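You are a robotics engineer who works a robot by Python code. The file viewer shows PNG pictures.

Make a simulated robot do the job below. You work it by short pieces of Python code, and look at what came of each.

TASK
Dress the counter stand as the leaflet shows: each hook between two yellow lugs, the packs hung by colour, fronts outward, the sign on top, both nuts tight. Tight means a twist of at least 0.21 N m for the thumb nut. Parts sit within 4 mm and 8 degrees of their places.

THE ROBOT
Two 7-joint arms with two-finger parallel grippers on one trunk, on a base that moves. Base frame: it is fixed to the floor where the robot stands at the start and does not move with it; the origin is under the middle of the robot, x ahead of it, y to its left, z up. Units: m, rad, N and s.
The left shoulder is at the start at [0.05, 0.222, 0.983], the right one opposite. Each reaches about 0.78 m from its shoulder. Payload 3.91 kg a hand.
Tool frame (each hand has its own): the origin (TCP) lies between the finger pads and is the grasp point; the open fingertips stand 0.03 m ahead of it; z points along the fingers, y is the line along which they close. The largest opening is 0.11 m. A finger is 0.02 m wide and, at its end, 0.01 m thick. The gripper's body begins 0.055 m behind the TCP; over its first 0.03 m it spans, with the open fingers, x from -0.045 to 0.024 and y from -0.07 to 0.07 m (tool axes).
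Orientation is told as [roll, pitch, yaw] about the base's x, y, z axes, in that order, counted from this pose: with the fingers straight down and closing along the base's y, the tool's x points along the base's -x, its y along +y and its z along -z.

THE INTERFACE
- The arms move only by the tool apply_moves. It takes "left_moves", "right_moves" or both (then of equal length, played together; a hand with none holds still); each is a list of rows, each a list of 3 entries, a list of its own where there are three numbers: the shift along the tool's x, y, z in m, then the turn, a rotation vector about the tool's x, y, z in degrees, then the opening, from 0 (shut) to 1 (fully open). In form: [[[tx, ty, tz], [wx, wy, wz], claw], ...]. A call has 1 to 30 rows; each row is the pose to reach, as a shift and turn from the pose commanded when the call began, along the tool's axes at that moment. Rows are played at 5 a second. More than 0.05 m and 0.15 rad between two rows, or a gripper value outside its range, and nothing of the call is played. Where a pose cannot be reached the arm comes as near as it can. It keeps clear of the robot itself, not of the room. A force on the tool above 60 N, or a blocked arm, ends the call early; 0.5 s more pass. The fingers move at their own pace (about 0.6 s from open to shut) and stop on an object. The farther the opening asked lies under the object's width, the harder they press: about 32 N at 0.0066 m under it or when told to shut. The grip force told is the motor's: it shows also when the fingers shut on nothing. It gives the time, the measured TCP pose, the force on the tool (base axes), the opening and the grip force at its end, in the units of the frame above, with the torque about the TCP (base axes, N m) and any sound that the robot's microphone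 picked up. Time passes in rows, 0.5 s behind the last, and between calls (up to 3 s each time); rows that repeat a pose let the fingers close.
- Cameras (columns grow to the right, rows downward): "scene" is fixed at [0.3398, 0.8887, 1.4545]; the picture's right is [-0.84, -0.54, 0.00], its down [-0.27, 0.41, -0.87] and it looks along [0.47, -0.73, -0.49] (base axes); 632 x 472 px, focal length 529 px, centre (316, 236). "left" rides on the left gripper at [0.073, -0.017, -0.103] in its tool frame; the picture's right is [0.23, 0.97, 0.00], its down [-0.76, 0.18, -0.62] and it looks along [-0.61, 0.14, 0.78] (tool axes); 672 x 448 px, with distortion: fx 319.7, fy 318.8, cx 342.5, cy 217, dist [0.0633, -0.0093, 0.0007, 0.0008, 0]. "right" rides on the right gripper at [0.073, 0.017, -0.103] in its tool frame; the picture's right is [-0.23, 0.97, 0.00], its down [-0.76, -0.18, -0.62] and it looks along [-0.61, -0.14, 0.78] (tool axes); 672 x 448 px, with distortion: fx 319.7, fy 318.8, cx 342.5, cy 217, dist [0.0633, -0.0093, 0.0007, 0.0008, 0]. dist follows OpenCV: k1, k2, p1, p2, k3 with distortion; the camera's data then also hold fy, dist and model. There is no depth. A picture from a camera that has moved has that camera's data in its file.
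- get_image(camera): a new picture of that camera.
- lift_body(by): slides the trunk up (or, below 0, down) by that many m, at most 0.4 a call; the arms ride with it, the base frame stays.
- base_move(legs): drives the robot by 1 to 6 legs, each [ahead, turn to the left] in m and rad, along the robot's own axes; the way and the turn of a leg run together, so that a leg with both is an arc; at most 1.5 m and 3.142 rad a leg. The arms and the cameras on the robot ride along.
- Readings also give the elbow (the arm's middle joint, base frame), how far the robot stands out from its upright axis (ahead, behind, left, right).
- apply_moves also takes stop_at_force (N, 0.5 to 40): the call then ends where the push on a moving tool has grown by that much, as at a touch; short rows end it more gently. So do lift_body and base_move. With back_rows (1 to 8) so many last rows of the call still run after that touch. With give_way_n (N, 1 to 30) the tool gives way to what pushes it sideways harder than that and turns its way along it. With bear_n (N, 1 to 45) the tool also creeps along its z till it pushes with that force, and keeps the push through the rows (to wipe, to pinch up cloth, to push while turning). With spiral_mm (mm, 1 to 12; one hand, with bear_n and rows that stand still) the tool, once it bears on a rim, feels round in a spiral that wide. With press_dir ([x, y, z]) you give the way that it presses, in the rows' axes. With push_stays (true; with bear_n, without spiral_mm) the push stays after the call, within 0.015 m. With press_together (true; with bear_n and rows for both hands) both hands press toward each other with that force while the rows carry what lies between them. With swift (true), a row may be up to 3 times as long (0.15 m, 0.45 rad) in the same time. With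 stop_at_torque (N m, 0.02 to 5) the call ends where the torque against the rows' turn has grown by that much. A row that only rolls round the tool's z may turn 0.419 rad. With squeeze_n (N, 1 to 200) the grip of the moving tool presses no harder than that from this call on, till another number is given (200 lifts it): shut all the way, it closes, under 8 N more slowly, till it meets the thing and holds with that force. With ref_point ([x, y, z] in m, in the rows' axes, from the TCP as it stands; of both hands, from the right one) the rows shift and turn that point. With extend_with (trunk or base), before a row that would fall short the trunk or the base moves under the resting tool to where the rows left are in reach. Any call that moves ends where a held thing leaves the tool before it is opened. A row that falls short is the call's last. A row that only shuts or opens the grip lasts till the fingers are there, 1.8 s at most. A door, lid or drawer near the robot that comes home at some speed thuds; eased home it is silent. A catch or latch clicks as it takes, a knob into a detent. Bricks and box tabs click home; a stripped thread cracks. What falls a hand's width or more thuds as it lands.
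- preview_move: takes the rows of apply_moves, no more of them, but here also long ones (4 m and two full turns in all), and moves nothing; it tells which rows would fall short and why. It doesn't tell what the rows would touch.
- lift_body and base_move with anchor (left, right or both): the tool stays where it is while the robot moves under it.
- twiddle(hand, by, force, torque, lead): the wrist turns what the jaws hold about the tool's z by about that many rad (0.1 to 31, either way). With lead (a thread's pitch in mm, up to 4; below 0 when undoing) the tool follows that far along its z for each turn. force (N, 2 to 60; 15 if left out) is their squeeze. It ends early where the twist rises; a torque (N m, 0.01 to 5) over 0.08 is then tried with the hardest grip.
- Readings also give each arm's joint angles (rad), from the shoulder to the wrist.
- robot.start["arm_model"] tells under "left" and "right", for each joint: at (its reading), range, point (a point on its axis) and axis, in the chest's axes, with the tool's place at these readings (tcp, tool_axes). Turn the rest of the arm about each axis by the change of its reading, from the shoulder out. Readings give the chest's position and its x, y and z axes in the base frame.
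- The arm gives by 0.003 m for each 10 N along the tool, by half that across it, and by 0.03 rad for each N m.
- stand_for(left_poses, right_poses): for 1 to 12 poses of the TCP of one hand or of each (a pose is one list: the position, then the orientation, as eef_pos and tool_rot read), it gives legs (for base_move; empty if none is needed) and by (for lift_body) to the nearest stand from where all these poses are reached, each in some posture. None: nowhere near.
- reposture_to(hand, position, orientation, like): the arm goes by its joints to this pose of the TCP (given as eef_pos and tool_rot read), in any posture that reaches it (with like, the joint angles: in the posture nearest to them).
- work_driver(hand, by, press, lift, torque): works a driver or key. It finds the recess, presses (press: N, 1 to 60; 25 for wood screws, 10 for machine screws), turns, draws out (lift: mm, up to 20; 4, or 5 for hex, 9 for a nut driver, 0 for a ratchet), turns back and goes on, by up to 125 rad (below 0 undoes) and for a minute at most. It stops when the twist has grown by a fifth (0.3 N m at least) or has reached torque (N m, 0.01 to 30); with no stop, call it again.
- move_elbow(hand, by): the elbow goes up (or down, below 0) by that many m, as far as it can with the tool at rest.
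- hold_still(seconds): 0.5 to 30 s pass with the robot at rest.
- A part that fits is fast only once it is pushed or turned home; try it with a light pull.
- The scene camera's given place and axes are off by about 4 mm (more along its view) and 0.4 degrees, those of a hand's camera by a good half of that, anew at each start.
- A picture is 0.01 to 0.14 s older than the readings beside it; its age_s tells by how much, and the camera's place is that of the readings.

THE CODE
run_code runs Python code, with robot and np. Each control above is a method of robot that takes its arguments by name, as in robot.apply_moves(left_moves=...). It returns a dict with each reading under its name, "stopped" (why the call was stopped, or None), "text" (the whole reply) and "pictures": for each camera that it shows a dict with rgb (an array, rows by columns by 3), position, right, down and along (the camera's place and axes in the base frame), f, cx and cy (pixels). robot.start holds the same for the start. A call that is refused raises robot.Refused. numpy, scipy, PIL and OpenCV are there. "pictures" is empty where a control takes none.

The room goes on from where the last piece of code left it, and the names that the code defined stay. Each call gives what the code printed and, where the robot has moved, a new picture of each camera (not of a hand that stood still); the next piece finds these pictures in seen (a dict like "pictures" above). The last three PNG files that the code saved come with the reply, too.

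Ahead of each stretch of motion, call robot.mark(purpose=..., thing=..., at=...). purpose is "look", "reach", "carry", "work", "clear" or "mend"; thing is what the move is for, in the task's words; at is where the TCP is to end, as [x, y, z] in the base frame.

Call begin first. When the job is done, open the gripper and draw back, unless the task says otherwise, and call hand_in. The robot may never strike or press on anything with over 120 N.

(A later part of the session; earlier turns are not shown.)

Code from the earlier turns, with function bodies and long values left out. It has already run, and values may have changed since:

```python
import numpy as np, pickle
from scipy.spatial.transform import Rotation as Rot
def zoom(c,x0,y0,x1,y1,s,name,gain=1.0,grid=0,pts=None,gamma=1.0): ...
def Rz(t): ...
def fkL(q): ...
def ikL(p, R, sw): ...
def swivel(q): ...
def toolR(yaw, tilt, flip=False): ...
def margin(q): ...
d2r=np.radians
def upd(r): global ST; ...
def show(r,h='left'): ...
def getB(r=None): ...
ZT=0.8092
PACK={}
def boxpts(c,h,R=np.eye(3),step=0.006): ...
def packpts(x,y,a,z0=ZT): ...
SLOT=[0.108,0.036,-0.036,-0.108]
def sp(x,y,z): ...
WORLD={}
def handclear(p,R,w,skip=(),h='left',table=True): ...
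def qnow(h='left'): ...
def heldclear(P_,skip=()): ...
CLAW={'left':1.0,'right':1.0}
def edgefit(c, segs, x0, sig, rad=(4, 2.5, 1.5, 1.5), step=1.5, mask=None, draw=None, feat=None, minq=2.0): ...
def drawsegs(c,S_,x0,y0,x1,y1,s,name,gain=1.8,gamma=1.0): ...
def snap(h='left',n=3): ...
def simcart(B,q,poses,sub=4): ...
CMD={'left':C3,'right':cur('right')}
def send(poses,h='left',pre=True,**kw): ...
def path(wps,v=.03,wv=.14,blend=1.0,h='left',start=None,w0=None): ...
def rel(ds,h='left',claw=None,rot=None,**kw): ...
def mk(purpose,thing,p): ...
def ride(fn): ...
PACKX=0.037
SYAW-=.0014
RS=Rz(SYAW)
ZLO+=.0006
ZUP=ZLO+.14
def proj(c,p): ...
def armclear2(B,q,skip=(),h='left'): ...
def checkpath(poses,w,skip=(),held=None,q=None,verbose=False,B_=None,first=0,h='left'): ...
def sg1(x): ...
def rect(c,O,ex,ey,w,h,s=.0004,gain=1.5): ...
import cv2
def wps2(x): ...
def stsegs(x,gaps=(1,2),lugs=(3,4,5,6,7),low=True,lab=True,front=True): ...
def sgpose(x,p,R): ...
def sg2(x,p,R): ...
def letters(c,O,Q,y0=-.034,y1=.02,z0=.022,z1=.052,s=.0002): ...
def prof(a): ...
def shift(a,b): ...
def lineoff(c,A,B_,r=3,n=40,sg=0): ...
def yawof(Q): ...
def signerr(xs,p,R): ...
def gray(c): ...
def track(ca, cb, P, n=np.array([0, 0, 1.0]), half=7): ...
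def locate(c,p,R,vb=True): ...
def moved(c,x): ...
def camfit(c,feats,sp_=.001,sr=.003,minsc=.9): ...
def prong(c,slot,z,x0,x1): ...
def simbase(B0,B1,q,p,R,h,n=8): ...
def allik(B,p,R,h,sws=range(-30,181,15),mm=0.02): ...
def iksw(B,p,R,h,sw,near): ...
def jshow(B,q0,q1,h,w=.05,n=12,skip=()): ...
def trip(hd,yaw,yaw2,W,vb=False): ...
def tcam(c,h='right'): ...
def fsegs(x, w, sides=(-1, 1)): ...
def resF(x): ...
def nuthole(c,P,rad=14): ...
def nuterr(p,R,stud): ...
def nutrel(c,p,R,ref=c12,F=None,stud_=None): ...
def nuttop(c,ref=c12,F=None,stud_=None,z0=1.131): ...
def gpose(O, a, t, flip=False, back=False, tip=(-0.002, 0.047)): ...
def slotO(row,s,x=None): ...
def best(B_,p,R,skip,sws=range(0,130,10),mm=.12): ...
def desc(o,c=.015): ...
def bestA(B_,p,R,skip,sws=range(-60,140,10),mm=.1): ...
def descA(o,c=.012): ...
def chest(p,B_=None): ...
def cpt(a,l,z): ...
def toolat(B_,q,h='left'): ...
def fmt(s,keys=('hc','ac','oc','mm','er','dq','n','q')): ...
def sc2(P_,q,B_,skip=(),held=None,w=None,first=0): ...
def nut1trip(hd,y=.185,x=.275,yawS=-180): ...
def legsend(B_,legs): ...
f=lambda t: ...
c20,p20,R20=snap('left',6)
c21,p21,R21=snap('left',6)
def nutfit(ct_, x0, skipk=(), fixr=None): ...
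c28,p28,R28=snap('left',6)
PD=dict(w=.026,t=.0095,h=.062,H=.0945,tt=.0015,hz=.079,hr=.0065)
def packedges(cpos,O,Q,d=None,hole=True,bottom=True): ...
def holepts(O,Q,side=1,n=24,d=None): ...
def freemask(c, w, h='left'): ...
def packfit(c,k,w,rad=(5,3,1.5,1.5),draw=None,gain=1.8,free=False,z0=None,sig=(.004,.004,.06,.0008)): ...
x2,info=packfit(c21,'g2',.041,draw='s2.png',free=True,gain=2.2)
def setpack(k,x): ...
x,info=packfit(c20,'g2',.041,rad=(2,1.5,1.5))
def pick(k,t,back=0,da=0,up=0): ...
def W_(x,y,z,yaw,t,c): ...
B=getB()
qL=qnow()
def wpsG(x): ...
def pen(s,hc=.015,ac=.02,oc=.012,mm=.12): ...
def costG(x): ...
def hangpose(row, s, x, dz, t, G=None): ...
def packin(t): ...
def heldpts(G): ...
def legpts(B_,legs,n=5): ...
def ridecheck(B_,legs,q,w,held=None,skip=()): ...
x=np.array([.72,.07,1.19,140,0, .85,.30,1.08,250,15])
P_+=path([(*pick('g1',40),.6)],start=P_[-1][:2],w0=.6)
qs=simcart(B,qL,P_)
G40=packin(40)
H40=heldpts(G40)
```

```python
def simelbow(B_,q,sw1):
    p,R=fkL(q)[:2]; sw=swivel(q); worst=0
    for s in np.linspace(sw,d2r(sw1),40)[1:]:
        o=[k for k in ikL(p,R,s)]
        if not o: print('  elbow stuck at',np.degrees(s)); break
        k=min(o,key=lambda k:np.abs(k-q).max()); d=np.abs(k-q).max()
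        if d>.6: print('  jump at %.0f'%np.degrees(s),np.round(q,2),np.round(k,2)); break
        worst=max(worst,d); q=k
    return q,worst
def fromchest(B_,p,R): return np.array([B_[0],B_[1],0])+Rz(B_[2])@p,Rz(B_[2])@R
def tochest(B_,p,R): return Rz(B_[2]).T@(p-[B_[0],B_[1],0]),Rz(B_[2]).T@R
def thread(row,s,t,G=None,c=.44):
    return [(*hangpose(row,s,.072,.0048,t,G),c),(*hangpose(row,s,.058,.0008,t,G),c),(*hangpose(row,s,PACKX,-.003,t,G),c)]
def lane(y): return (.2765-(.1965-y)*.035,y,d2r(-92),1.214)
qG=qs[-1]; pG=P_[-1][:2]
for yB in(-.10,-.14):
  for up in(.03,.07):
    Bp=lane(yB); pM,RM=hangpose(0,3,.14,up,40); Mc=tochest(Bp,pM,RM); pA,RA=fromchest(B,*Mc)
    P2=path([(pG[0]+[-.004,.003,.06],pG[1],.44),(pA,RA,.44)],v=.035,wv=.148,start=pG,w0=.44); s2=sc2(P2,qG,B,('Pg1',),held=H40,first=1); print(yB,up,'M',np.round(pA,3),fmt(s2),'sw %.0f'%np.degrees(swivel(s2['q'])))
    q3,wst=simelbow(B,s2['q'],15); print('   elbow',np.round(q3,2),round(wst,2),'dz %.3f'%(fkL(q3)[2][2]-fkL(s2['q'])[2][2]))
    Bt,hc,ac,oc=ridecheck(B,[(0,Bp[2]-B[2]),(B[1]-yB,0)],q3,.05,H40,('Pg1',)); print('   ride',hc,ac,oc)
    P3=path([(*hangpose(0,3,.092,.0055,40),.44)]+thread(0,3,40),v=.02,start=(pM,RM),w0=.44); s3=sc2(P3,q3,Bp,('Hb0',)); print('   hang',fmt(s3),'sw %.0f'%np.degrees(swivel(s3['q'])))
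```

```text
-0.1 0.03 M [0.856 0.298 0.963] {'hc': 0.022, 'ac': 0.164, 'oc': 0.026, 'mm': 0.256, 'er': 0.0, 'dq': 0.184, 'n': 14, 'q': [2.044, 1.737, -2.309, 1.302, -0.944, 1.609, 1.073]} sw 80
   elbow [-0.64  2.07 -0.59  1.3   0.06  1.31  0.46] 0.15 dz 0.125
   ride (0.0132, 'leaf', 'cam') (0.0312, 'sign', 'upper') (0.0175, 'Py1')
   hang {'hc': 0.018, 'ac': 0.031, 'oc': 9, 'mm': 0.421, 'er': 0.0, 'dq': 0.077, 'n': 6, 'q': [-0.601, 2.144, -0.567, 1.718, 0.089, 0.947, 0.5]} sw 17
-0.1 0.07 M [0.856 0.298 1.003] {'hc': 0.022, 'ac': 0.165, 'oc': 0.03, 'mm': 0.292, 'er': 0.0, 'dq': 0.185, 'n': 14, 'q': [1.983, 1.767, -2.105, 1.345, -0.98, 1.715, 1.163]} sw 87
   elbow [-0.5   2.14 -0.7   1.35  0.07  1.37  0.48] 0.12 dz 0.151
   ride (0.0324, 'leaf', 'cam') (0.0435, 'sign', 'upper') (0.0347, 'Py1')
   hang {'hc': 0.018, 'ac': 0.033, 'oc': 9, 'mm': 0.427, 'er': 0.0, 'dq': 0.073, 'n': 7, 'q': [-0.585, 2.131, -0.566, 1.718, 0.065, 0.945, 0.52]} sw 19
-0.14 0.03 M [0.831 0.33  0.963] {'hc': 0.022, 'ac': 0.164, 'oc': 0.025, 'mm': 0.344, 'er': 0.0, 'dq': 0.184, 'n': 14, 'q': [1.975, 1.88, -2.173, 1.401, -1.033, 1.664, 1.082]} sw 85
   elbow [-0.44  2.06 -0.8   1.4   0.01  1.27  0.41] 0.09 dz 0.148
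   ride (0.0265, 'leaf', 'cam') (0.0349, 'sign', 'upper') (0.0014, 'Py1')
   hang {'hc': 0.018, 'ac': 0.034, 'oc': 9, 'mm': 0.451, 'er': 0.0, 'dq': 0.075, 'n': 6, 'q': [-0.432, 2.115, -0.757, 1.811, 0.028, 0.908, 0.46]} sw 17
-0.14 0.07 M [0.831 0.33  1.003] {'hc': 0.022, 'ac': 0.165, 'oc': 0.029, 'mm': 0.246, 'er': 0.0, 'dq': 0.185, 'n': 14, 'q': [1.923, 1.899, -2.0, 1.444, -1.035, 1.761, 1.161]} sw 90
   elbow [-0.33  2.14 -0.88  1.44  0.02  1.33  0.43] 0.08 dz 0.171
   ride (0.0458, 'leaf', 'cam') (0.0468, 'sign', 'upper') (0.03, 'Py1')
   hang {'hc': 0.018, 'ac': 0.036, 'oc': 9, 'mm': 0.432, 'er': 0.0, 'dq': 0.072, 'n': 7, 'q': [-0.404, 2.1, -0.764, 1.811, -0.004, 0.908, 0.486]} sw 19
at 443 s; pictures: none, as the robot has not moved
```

```python
Bp=lane(-.12); pM,RM=hangpose(0,3,.14,.075,40)
qM=[q for c,s,q in best(Bp,pM,RM,(),sws=[15]) if q[1]>1.6][0]; print(np.round(qM,2))
for hd in(-92,-78):
  BA2=(.278,.235,d2r(hd),1.214); s0=toolat(BA2,qM)
  for k,t,da,sk,yw in(('b1',40,0,('Pg1',),344),('b2',22,0,('Pg1','Pb1'),243),('b2',-35,0,('Pg1','Pb1'),243),('g2',-50,-10,('Pg1','Pb1','Pb2'),172)):
    p,R=pick(k,t,.06,da); y0_=177+92+hd
    P_=path([W_(.86,.17,1.04,y0_+(yw-y0_)*.35,20 if t>0 else 5,.55),W_(p[0]*.7+.26,p[1]*.7+.06,1.0,y0_+(yw-y0_)*.8,t*.7,.6),(p,R,.6),(*pick(k,t,0,da),.6)],v=.035,wv=.148,start=s0,w0=.53)
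    s=sc2(P_,qM,BA2,sk+('P'+k,)); print(hd,k,t,fmt(s),'sw %.0f'%np.degrees(swivel(s['q'])))
```

```text
[-0.4   2.16 -0.8   1.4   0.04  1.36  0.46]
-92 b1 40 {'hc': 0.051, 'ac': 0.118, 'oc': 9, 'mm': 0.001, 'er': 0.0, 'dq': 0.244, 'n': 23, 'q': [1.531, 2.494, -2.564, 0.944, 0.246, 0.404, 1.707]} sw 34
-92 b2 22 {'hc': 0.027, 'ac': 0.118, 'oc': 9, 'mm': 0.032, 'er': 0.003, 'dq': 0.614, 'n': 15, 'q': [2.05, 2.064, -2.534, 0.187, -0.795, 1.521, 0.801]} sw 61
-92 b2 -35 {'hc': 0.011, 'ac': 0.046, 'oc': 9, 'mm': 0.017, 'er': 0.0, 'dq': 0.237, 'n': 16, 'q': [-1.135, 1.974, -1.023, 1.378, 0.019, 0.288, 1.397]} sw -38
-92 g2 -50 {'hc': 0.003, 'ac': 0.033, 'oc': 9, 'mm': 0.058, 'er': 0.0, 'dq': 0.651, 'n': 16, 'q': [0.746, 1.691, -2.426, 1.051, -0.669, -0.339, 0.604]} sw -7
-78 b1 40 {'hc': 0.051, 'ac': 0.095, 'oc': 9, 'mm': 0.074, 'er': 0.0, 'dq': 0.381, 'n': 21, 'q': [0.382, 1.717, -2.442, 1.203, 1.862, 0.79, 1.042]} sw -30
-78 b2 22 {'hc': 0.027, 'ac': 0.107, 'oc': 9, 'mm': 0.168, 'er': 0.0, 'dq': 0.208, 'n': 12, 'q': [-0.047, 1.614, -1.615, 0.653, 0.404, 1.246, 0.686]} sw -5
-78 b2 -35 {'hc': 0.011, 'ac': 0.046, 'oc': 9, 'mm': 0.0, 'er': 0.0, 'dq': 0.46, 'n': 14, 'q': [-1.133, 2.206, -0.732, 1.399, -0.65, 0.406, 1.993]} sw -22
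-78 g2 -50 {'hc': 0.002, 'ac': 0.033, 'oc': 9, 'mm': 0.031, 'er': 0.0, 'dq': 0.282, 'n': 14, 'q': [-0.728, 1.708, -0.614, 1.119, -0.077, -0.289, -0.238]} sw 14
at 443 s; pictures: none, as the robot has not moved
```

```python
p,R=pick('g1',40,.06)
wp=[(CMD['left'][0]+[0,.006,.04],CMD['left'][1],.38),W_(.67,-.02,1.18,100,0,.45),W_(.76,.14,1.11,185,0,.55),W_(.86,.33,1.03,270,22,.6),(p,R,.6)]
P_=path(wp,v=[.025,.038,.038,.038,.03],wv=.148,blend=.8); qs=checkpath(P_,None,first=1); print(fmt(sc2(P_,qnow(),B,first=2)))
mk('reach','green pack',pick('g1',40)[0])
r=send(P_); show(r)
c30,p30,R30=snap('left',6); print(p30,CMD['left'][0])
x,info=packfit(c30,'g1',.066,rad=(4,2,1.5,1.5),draw='s1.png'); print(np.round(x[:4]*1000,1),info)
```

```text
rows 35 hand (0.0256, 'nutL', 'tip-', 1) arm (0.1544, 'sign', 'fore', 1) held (9,) margin 0.02 short 0.000 end sw 74 [ 1.69  2.13 -2.1   1.54 -1.17  0.53  2.46]
{'hc': 0.012, 'ac': 0.14, 'oc': 9, 'mm': 0.023, 'er': 0.0, 'dq': 0.151, 'n': 35, 'q': [1.694, 2.129, -2.097, 1.54, -1.167, 0.528, 2.458]}
stop None | pos [0.9477, 0.4092, 0.9238] rot [-0.002, -0.701, -0.714] F [0.6, 0.0, 0.1] T [0.05, 0.04, 0.03] w 0.0654 0.0 q [2.154, 2.309, -2.122, 1.546, -1.583, 0.853, 2.555] elb [0.5766, 0.5499, 1.1067]
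    left joints allow a turn about the tool's z of : [5.411, -0.349]
[0.9475 0.409  0.9237] [0.9494 0.4071 0.9244]
[ -1.   -0.7 -35.1  -0.7] {'n': 315, 'rms': 0.34, 'per': [(0, 59, 0.15), (1, 21, 0.48), (2, 56, -0.31), (3, 23, -0.08), (4, 51, -0.18), (5, 53, -0.03), (6, 52, 0.21)]}
at 450 s; pictures: scene, left, s1.png
```

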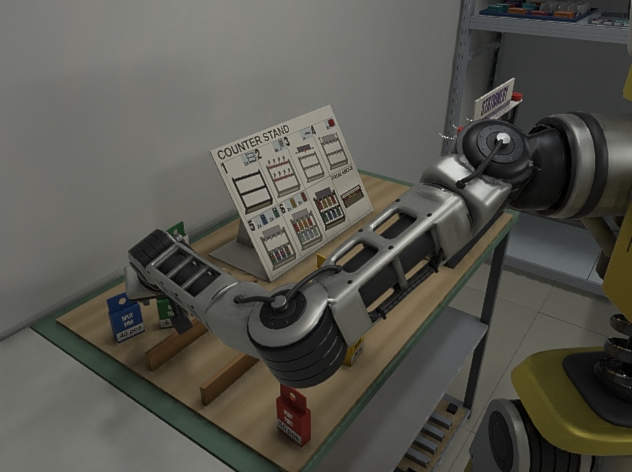

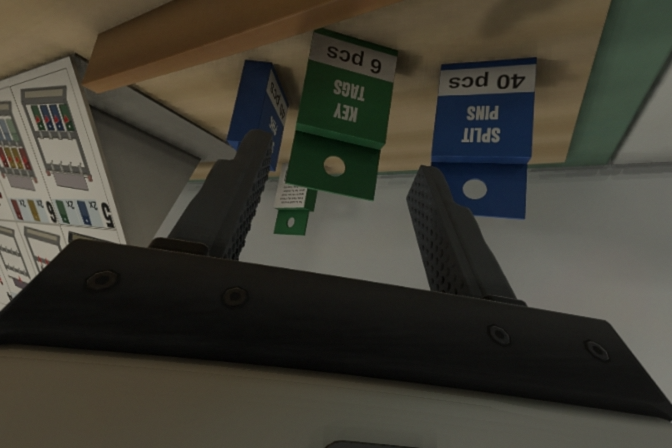

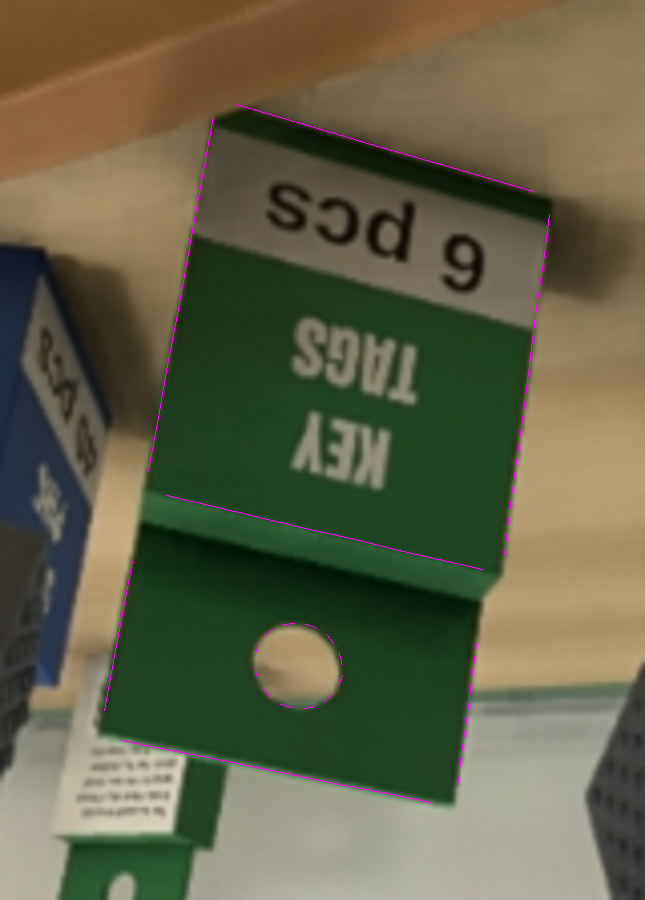

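```python
setpack('g1',x); zoff=x[3]
for k in('b1','b2'):
    xx,info=packfit(c30,k,.066,rad=(4,2,1.5,1.5),draw='s2.png' if k=='b1' else 's3.png'); print(k,np.round(xx[:4]*1000,1),info['rms'],info['n'])
    if k=='b1': setpack(k,xx)
def goto(p,R,pm,Rm,h='left'):
    # the command that brings the measured pose (pm,Rm) to (p,R)
    return p+(CMD[h][0]-pm),R@Rm.T@CMD[h][1]
pg,Rg=pick('g1',40); print(handclear(pg,Rg,.062,('Pg1',)))
pc,Rc=goto(pg+[0,0,zoff],Rg,p30,R30)
P_=path([(pc-Rc[:,2]*.035,Rc,.58),(pc,Rc,.57)],v=[.02,.015]); checkpath(P_,None,skip=('Pg1',))
```

```text
b1 [-0.5  0.7 10.8 -0.4] 0.31 273
b2 [ -1.7  -0.5 -18.   -0.3] 0.27 139
(0.009, 'Pb1', 'fin+')
rows 4 hand (0.0079, 'Pb1', 'fin+', 3) arm (0.1254, 'Pr1', 'fore', 3) held (9,) margin 0.19 short 0.000 end sw 100 [ 2.36  2.2  -2.38  1.35 -1.54  0.77  2.46]
at 450 s; pictures: s2.png, s3.png
```

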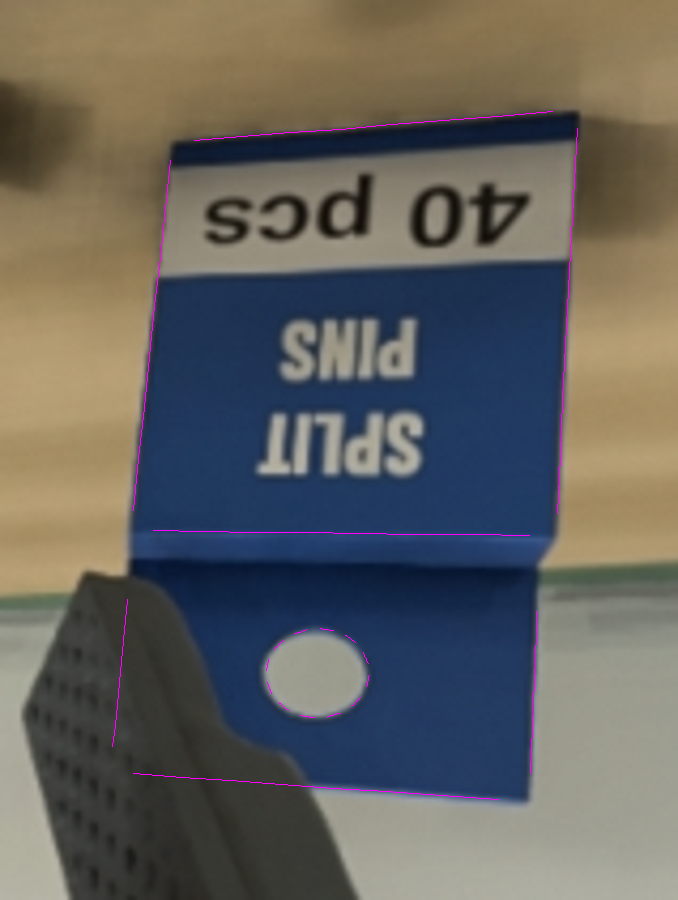

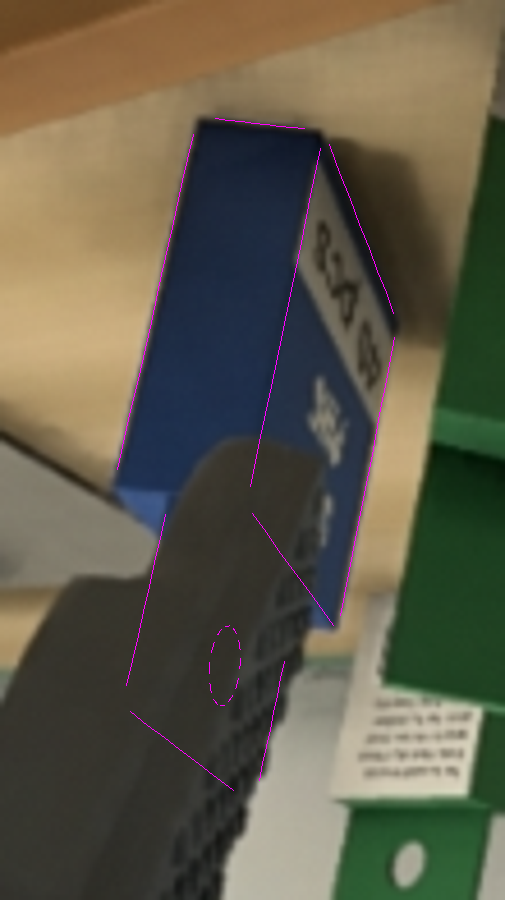

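```python
setpack('b2',xx)
CP=.44
r=send(P_+[(pc,Rc,CP)]); show(r)
def inhand(c,G0,w=.051,draw=None,gain=2.0,side=1):
    ct_=tcam(c,'left')
    def pose(x): return G0[0]+G0[1]@x[:3],G0[1]@Rot.from_rotvec(x[3:6]).as_matrix()
    def sg(x):
        O,Q=pose(x); f=lambda *v:O+Q@np.array(v); t,w_,h=side*PD['t'],PD['w'],PD['h']
        hp=holepts(O,Q,side,n=16)
        return [(f(t,s*w_,.003),f(t,s*w_,.05),0) for s in(1,-1)]+[(f(t,-w_+.003,0),f(t,w_-.003,0),0),(f(t,-w_+.004,h),f(t,w_-.004,h),0)]+[(hp[i-1],hp[i],0) for i in range(16)]
    x,info=edgefit(ct_,sg,np.zeros(6),[.002,.001,.002,.01,.02,.01],rad=(4,2,1.5,1.5),mask=freemask(c,w-.003),minq=1.0)
    if draw: drawsegs(ct_,sg(x),230,20,470,300,3.5,draw,gain=gain)
    print('in hand',np.round(x*1000,1),info['rms'],info['n']); return pose(x)
c31,p31,R31=snap('left',6); G=inhand(c31,G40,draw='s1.png'); O_=p31+R31@G[0]; print(np.round(O_,4),PACK['g1'])
```

```text
stop None | pos [0.9782, 0.38, 0.8786] rot [-0.001, -0.698, -0.75] F [-0.3, 0.6, 0.2] T [0.03, -0.02, 0.0] w 0.0509 12.8 q [2.347, 2.203, -2.372, 1.358, -1.55, 0.764, 2.473] elb [0.6155, 0.5264, 1.0883]
    left joints allow a turn about the tool's z of : [5.411, -0.524]
in hand [  1.    0.4   0.3   1.5 -14.7  -4.7] 0.29 238
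[0.989  0.3689 0.8091] (np.float64(0.9900143492580477), np.float64(0.37014865136660813), np.float64(2.3904113096874853))
at 452 s; pictures: scene, left, s1.png
```

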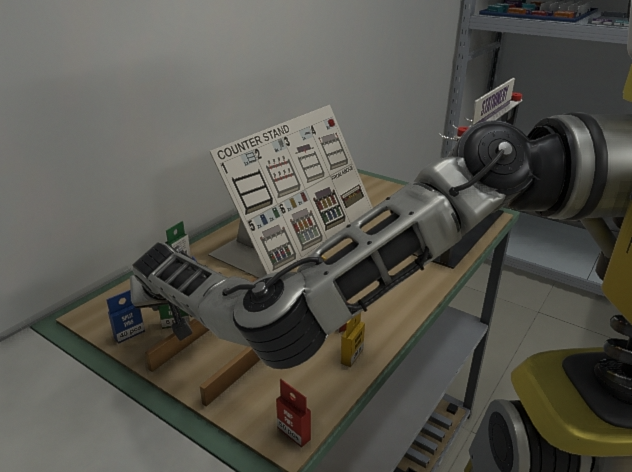

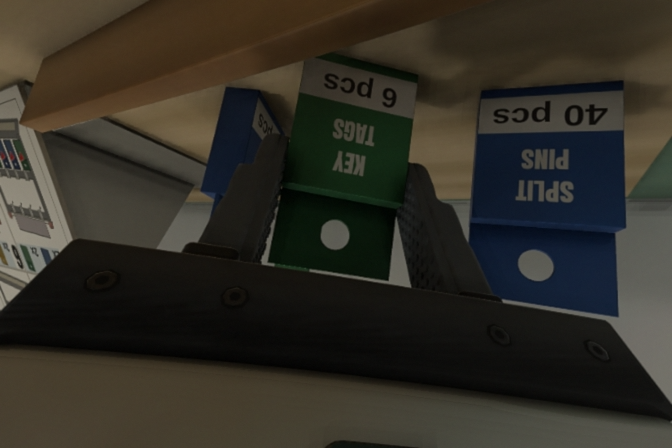

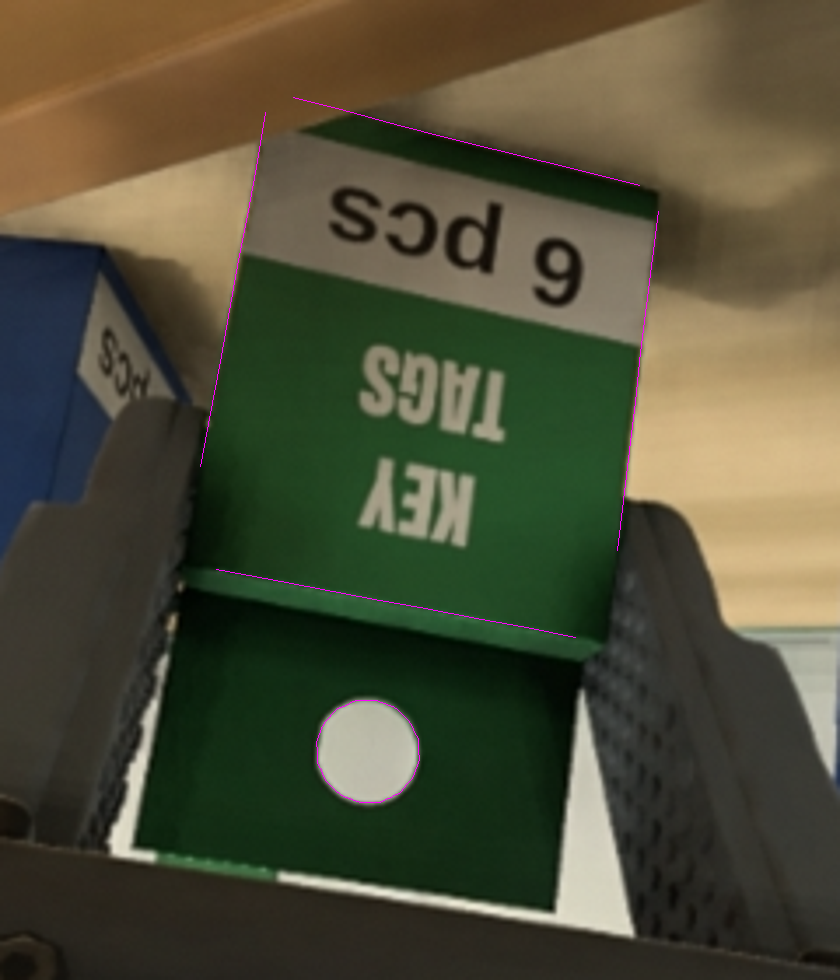

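```python
HP=heldpts(G); yB=-.12; Bp=lane(yB); pM,RM=hangpose(0,3,.14,.075,40,G); pA,RA=fromchest(B,*tochest(Bp,pM,RM))
WORLD.pop('Pg1',None)
P2=path([(CMD['left'][0]+[-.004,.003,.055],CMD['left'][1],CP),(pA,RA,CP)],v=[.025,.035],wv=.148); s2=sc2(P2,qnow(),B,(),held=HP,first=1); print(np.round(pA,3),fmt(s2),'sw %.0f'%np.degrees(swivel(s2['q'])))
checkpath(P2,None,held=HP,verbose=True,first=1)
q3,wst=simelbow(B,s2['q'],15); print('   elbow',np.round(q3,2),round(wst,2),'dz %.3f'%(fkL(q3)[2][2]-fkL(s2['q'])[2][2]))
print(ridecheck(B,[(0,Bp[2]-B[2]),(B[1]-yB,0)],q3,.05,HP))
```

```text
[0.844 0.314 1.008] {'hc': 0.019, 'ac': 0.137, 'oc': 0.026, 'mm': 0.156, 'er': 0.0, 'dq': 0.16, 'n': 14, 'q': [2.278, 1.893, -2.215, 1.39, -1.118, 1.852, 1.227]} sw 99
1 [0.974 0.381 0.925] [ 2.24  2.19 -2.2   1.45 -1.55  0.87  2.51] sw102 (0.0292, 'Pb1', 'tip+') (0.1437, 'Pr1', 'elbow') (0.0276, 'railb')
2 [0.967 0.378 0.938] [ 2.23  2.2  -2.15  1.45 -1.49  0.95  2.41] sw103 (0.0385, 'Pb1', 'tip+') (0.146, 'Pr1', 'elbow') (0.0262, 'railb')
3 [0.956 0.372 0.945] [ 2.24  2.19 -2.13  1.44 -1.42  1.05  2.25] sw105 (0.0492, 'Pb2', 'tip-') (0.1454, 'Pr1', 'elbow') (0.0269, 'railb')
4 [0.945 0.366 0.951] [ 2.25  2.18 -2.12  1.42 -1.35  1.15  2.1 ] sw106 (0.0572, 'Pb2', 'tip+') (0.1457, 'Pr1', 'elbow') (0.0328, 'railb')
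5 [0.933 0.361 0.957] [ 2.26  2.16 -2.11  1.39 -1.3   1.25  1.97] sw106 (0.0542, 'Pb2', 'tip+') (0.1472, 'Pr1', 'elbow') (0.0391, 'railb')
6 [0.922 0.355 0.964] [ 2.27  2.14 -2.11  1.37 -1.26  1.34  1.86] sw106 (0.0544, 'Pb2', 'tip+') (0.1498, 'Pr1', 'elbow') (0.0396, 'Pb2')
7 [0.911 0.349 0.97 ] [ 2.27  2.11 -2.11  1.36 -1.22  1.43  1.75] sw106 (0.0585, 'Pb2', 'tip+') (0.1533, 'Pr1', 'elbow') (0.0454, 'Pb2')
8 [0.9   0.343 0.976] [ 2.27  2.07 -2.12  1.34 -1.19  1.52  1.65] sw105 (0.0658, 'Pb2', 'tip+') (0.1577, 'Pr1', 'elbow') (0.0563, 'Pb2')
9 [0.888 0.337 0.983] [ 2.28  2.04 -2.14  1.34 -1.17  1.6   1.56] sw104 (0.0769, 'Pb2', 'tip+') (0.1626, 'Pr1', 'elbow') (0.0654, 'railb')
10 [0.877 0.332 0.989] [ 2.28  2.   -2.16  1.34 -1.15  1.67  1.47] sw103 (0.091, 'Pb2', 'tip+') (0.1679, 'Pr1', 'elbow') (0.075, 'railb')
11 [0.866 0.326 0.995] [ 2.28  1.96 -2.17  1.35 -1.14  1.74  1.38] sw102 (0.1066, 'Pb2', 'fin+') (0.1733, 'Pr1', 'elbow') (0.0823, 'raila')
12 [0.855 0.32  1.002] [ 2.28  1.93 -2.19  1.36 -1.12  1.8   1.3 ] sw101 (0.1212, 'Pb2', 'fin+') (0.1788, 'Pr1', 'elbow') (0.0852, 'raila')
13 [0.844 0.314 1.008] [ 2.28  1.89 -2.21  1.39 -1.12  1.85  1.23] sw99 (0.1294, 'raila', 'tip-') (0.1845, 'Pr1', 'elbow') (0.09, 'raila')
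rows 14 hand (0.0292, 'Pb1', 'tip+', 1) arm (0.1437, 'Pr1', 'elbow', 1) held (0.0262, 'railb', 2) margin 0.15 short 0.000 end sw 99 [ 2.28  1.89 -2.21  1.39 -1.12  1.85  1.23]
   elbow [-0.41  2.14 -0.79  1.39  0.05  1.37  0.46] 0.11 dz 0.192
((np.float64(0.2644066585387122), np.float64(-0.11980811051101514), np.float64(-1.6057029118347832), 1.2166), (0.0398, 'leaf', 'cam'), (0.0455, 'sign', 'upper'), (0.0351, 'Py1'))
at 452 s; pictures: none, as the robot has not moved
```

```python
mk('carry','green pack',hangpose(0,3,PACKX,-.003,40,G)[0])
r=send(P2); show(r)
q=qnow(); q3,wst=simelbow(getB(),q,15); dz=float(fkL(q3)[2][2]-fkL(q)[2][2]); print(dz,np.round(q3,2))
r=upd(robot.move_elbow(hand='left',by=dz)); show(r); print(r['clock'],'sw %.0f'%np.degrees(swivel(qnow())))
B=getB(); print(B,ridecheck(B,[(0,Bp[2]-B[2]),(B[1]-yB,0)],qnow(),.05,HP))
```

```text
stop None | pos [0.8413, 0.3141, 1.0071] rot [0.002, -0.714, -2.497] F [-0.1, 0.0, -0.2] T [0.04, 0.05, -0.02] w 0.0507 11.5 q [2.056, 1.857, -2.105, 1.4, -1.033, 1.773, 1.189] elb [0.6806, 0.5097, 1.1765]
    left joints allow a turn about the tool's z of : [4.189, -1.745]
0.17134708672303153 [-0.41  2.14 -0.8   1.4   0.05  1.36  0.45]
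stop None | pos [0.8417, 0.3138, 1.0071] rot [0.002, -0.712, -2.492] F [-0.1, -1.4, 0.1] T [0.03, 0.0, 0.0] w 0.0507 12.2 q [-0.234, 2.059, -0.801, 1.4, -0.115, 1.367, 0.583] elb [0.7228, 0.4195, 1.3363]
459.1 sw 26
(0.2761, 0.1953, np.float64(-0.9186552601922743), 1.2165) ((np.float64(0.2650961886897015), np.float64(-0.11980792775912094), np.float64(-1.6057029118347832), 1.2165), (0.0408, 'leaf', 'cam'), (0.0393, 'sign', 'upper'), (0.0339, 'Py1'))
at 459 s; pictures: scene, left
```

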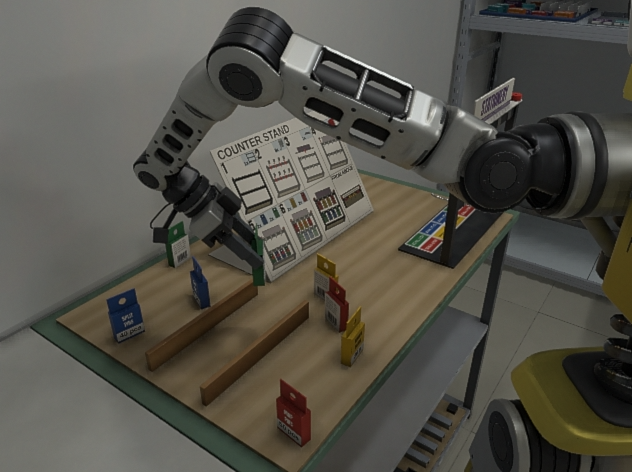

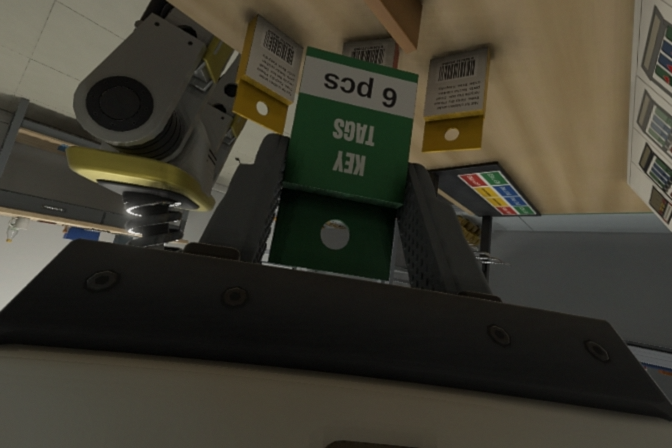

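```python
pMw,RMw=toolat(Bp,qnow())
P3=path([(*hangpose(0,3,.092,.0055,40,G),CP)]+thread(0,3,40,G),v=.02,start=(pMw,RMw),w0=CP); print(fmt(sc2(P3,qnow(),Bp,('Hb0',))))
r=ride(lambda: robot.base_move(legs=[[0,float(d2r(-92.3)-B[2])],[float(B[1]-yB),0]])); B=getB(); print(r['stopped'],B,np.degrees(B[2]),r['clock']); show(r)
c32,p32,R32=snap('left',6); zoom(c32,0,0,672,330,2,'s1.png',gain=1.8,pts=proj(c32,np.array([sp(a,SLOT[s],z-.0165+b) for s in range(4) for z in(ZLO,) for a,b in((.01,0),(.074,.0055))])))
```

```text
{'hc': 0.018, 'ac': 0.027, 'oc': 9, 'mm': 0.524, 'er': 0.0, 'dq': 0.073, 'n': 7, 'q': [-0.315, 1.998, -0.707, 1.756, -0.176, 0.949, 0.671]}
left cmd vs read (array([-0.8,  1.7, -0.7]), array([-0. ,  0.1,  5.4]))
right cmd vs read (array([-2.5,  1. ,  0.1]), array([-0.8, -0.4, -0.1]))
None (0.266, -0.1158, np.float64(-1.6054032770691335), 1.2162) -91.98283219253288 463.3
stop None | pos [0.7795, -0.382, 1.0069] rot [0.002, -0.713, 3.104] F [0.7, 0.4, -0.7] T [0.0, 0.02, 0.0] w 0.0507 12.3 q [-0.23, 2.059, -0.803, 1.4, -0.117, 1.367, 0.586] elb [0.7553, -0.2246, 1.3369]
at 463 s; pictures: scene, right, left, s1.png
```

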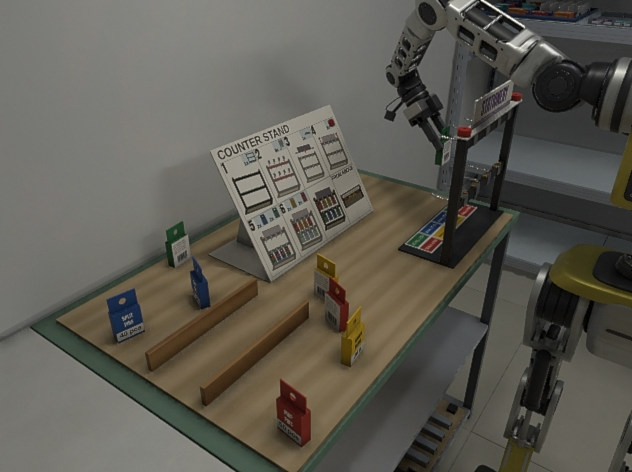

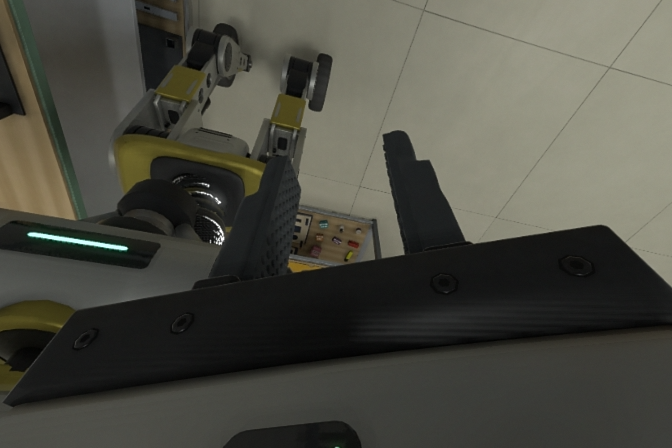

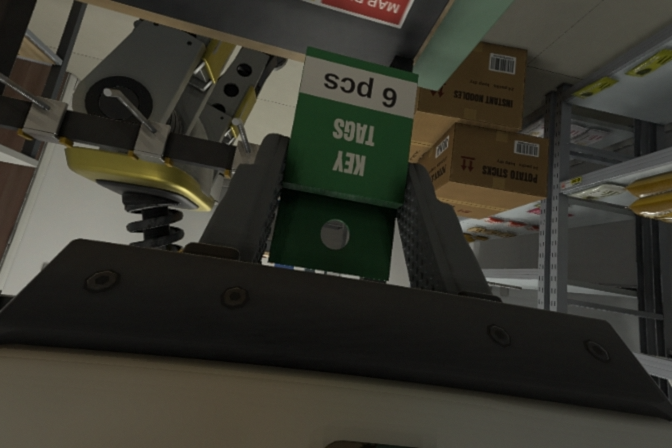

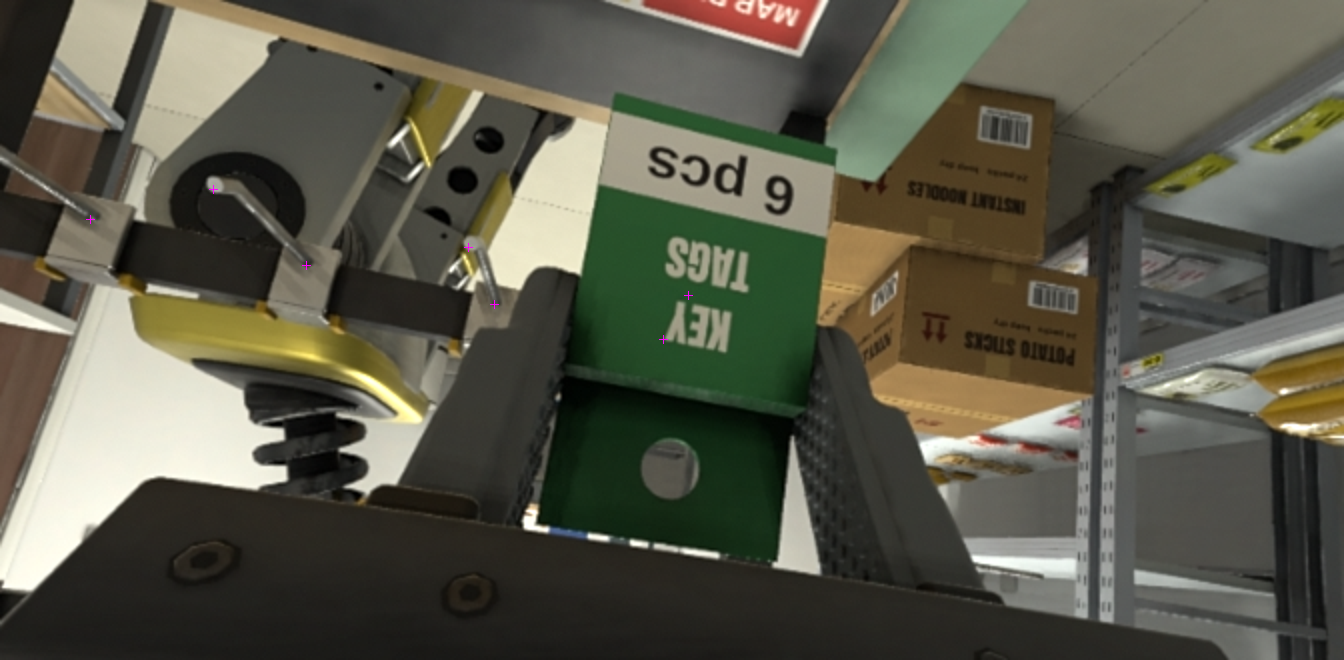

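```python
G=inhand(c32,G); HP=heldpts(G)
def holeat(p,R,G,row,s):
    h=p+R@(G[0]+G[1]@[0,0,PD['hz']]); e=RS.T@(h-sp(0,SLOT[s],(ZLO,ZUP)[row]-.0165)); Q=RS.T@R@G[1]
    return np.round(e*1000,1),np.round(np.degrees(Rot.from_matrix(Q).as_rotvec()),1)
def prongpts(row,s): return np.array([sp(a,SLOT[s],(ZLO,ZUP)[row]-.0165+b) for a,b in((.008,0),(.061,0),(.0735,.0055))])
pt,Rt=goto(*hangpose(0,3,.086,.0055,40,G),p32,R32)
P_=path([(pt+RS@[.012,0,.006],Rt,CP),(pt,Rt,CP)],v=[.028,.012]); checkpath(P_,None,held=HP)
r=send(P_); show(r)
c33,p33,R33=snap('left',6); print(holeat(p33,R33,G,0,3))
zoom(c33,295,195,375,275,11,'s1.png',gain=2.2,pts=proj(c33,prongpts(0,3))); zoom(c33,0,0,672,330,2,'s2.png',gain=1.8,pts=proj(c33,np.vstack([prongpts(0,s) for s in range(4)])))
```

```text
in hand [  0.1   0.   -0.1   2.9 -12.4   0.6] 0.32 252
rows 4 hand (0.0306, 'Hb0', 'tip-', 3) arm (0.0241, 'sign', 'upper', 3) held (0.0135, 'Hb0', 3) margin 0.54 short 0.000 end sw 30 [-0.33  1.95 -0.68  1.53 -0.19  1.14  0.64]
stop None | pos [0.7288, -0.3849, 0.9377] rot [0.006, -0.722, 3.099] F [-0.4, -0.3, -0.9] T [-0.01, -0.02, -0.03] w 0.0507 11.8 q [-0.323, 1.937, -0.691, 1.539, -0.195, 1.127, 0.641] elb [0.7656, -0.2265, 1.3016]
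    left joints allow a turn about the tool's z of : [3.84, -2.967]
(array([86.5,  0.2,  4.2]), array([-0.1, -0.1,  0.2]))
at 464 s; pictures: scene, left, s1.png, s2.png
```

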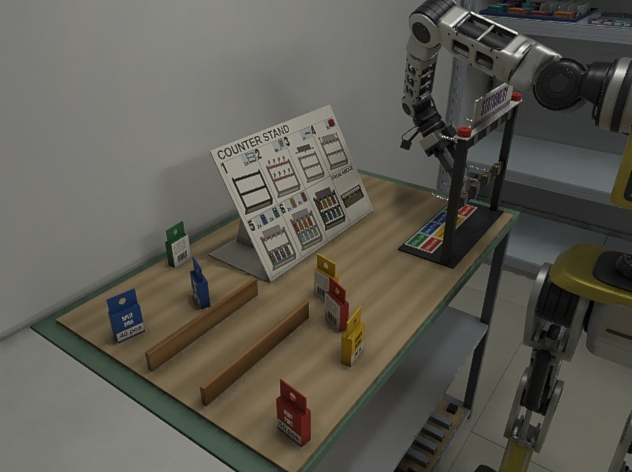

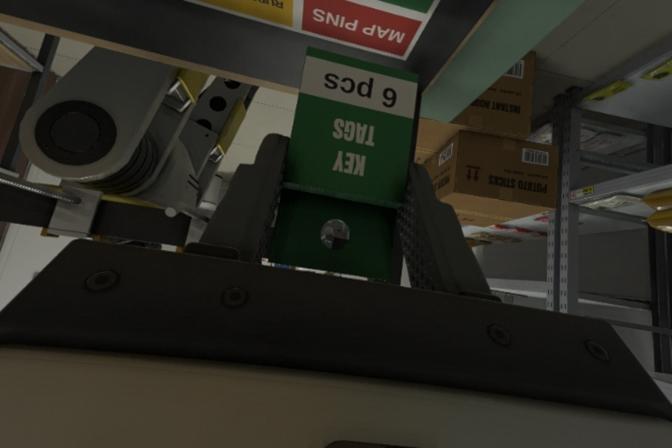

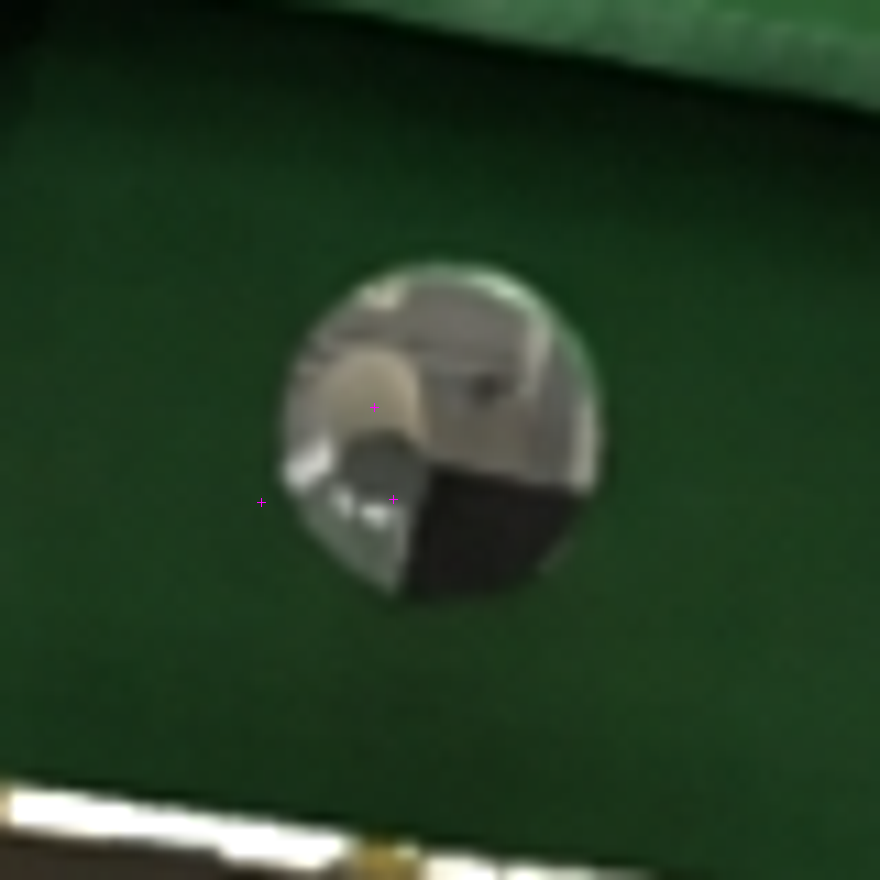

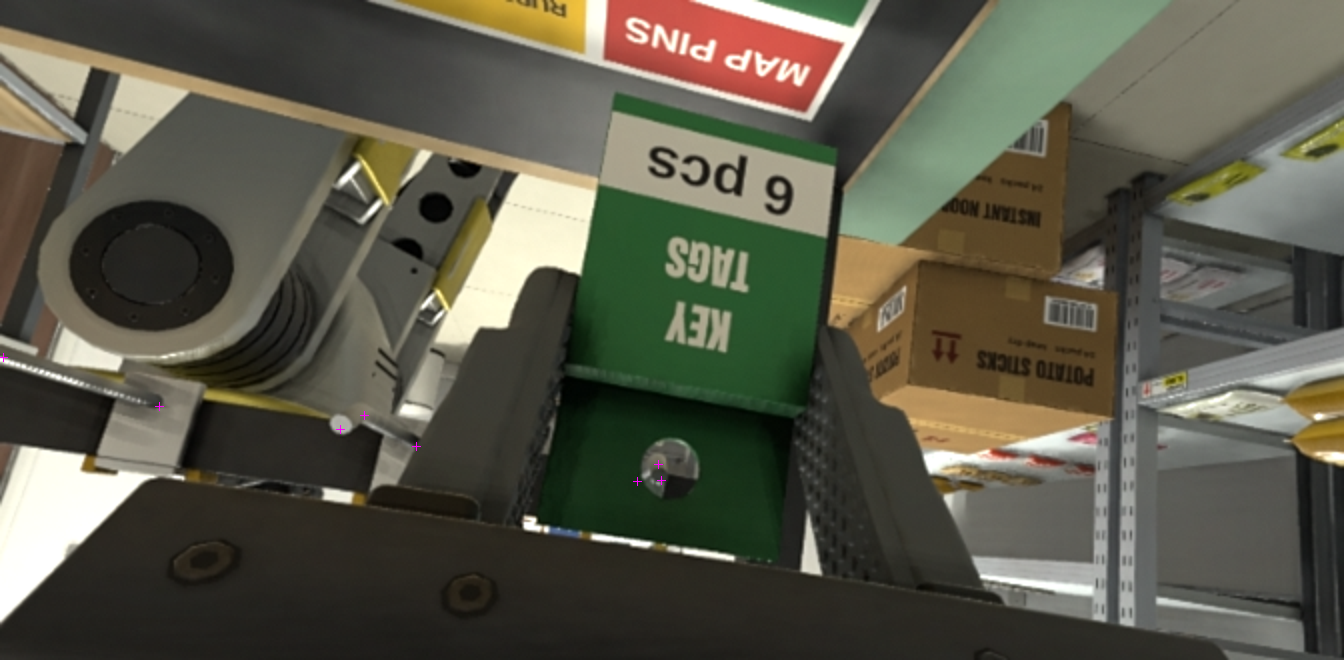

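```python
def slide(row,s,G,p,R,dzo=0,dyo=0,h='left'):
    e,_=holeat(p,R,G,row,s); e=e/1000; pts=[(.073,.005),(.064,.0025),(.055,0),(.046,-.002),(PACKX,-.003)]
    return rel([RS@[x-e[0],dyo-e[1],z+dzo-e[2]] for x,z in pts],stop_at_force=3)
r=slide(0,3,G,p33,R33,dzo=-.0006,dyo=.0003); show(r)
c34,p34,R34=snap('left',6); print(holeat(p34,R34,G,0,3)); print(armclear2(getB(),qnow()))
zoom(c34,295,195,375,275,11,'s1.png',gain=2.2,pts=proj(c34,prongpts(0,3))); zoom(c34,0,0,672,330,2,'s2.png',gain=1.8,pts=proj(c34,np.vstack([prongpts(0,s) for s in range(4)])))
```

```text
stop None | pos [0.6796, -0.3838, 0.9316] rot [0.006, -0.722, 3.099] F [0.0, 0.7, -0.4] T [0.03, -0.01, -0.01] w 0.0507 12.1 q [-0.312, 1.972, -0.686, 1.731, -0.197, 0.965, 0.693] elb [0.7629, -0.2281, 1.3101]
    left joints allow a turn about the tool's z of : [4.014, -2.967]
(array([37.9,  0. , -2.2]), array([-0.1, -0.2,  0.3]))
(0.0277, 'sign', 'upper')
at 467 s; pictures: scene, left, s1.png, s2.png
```

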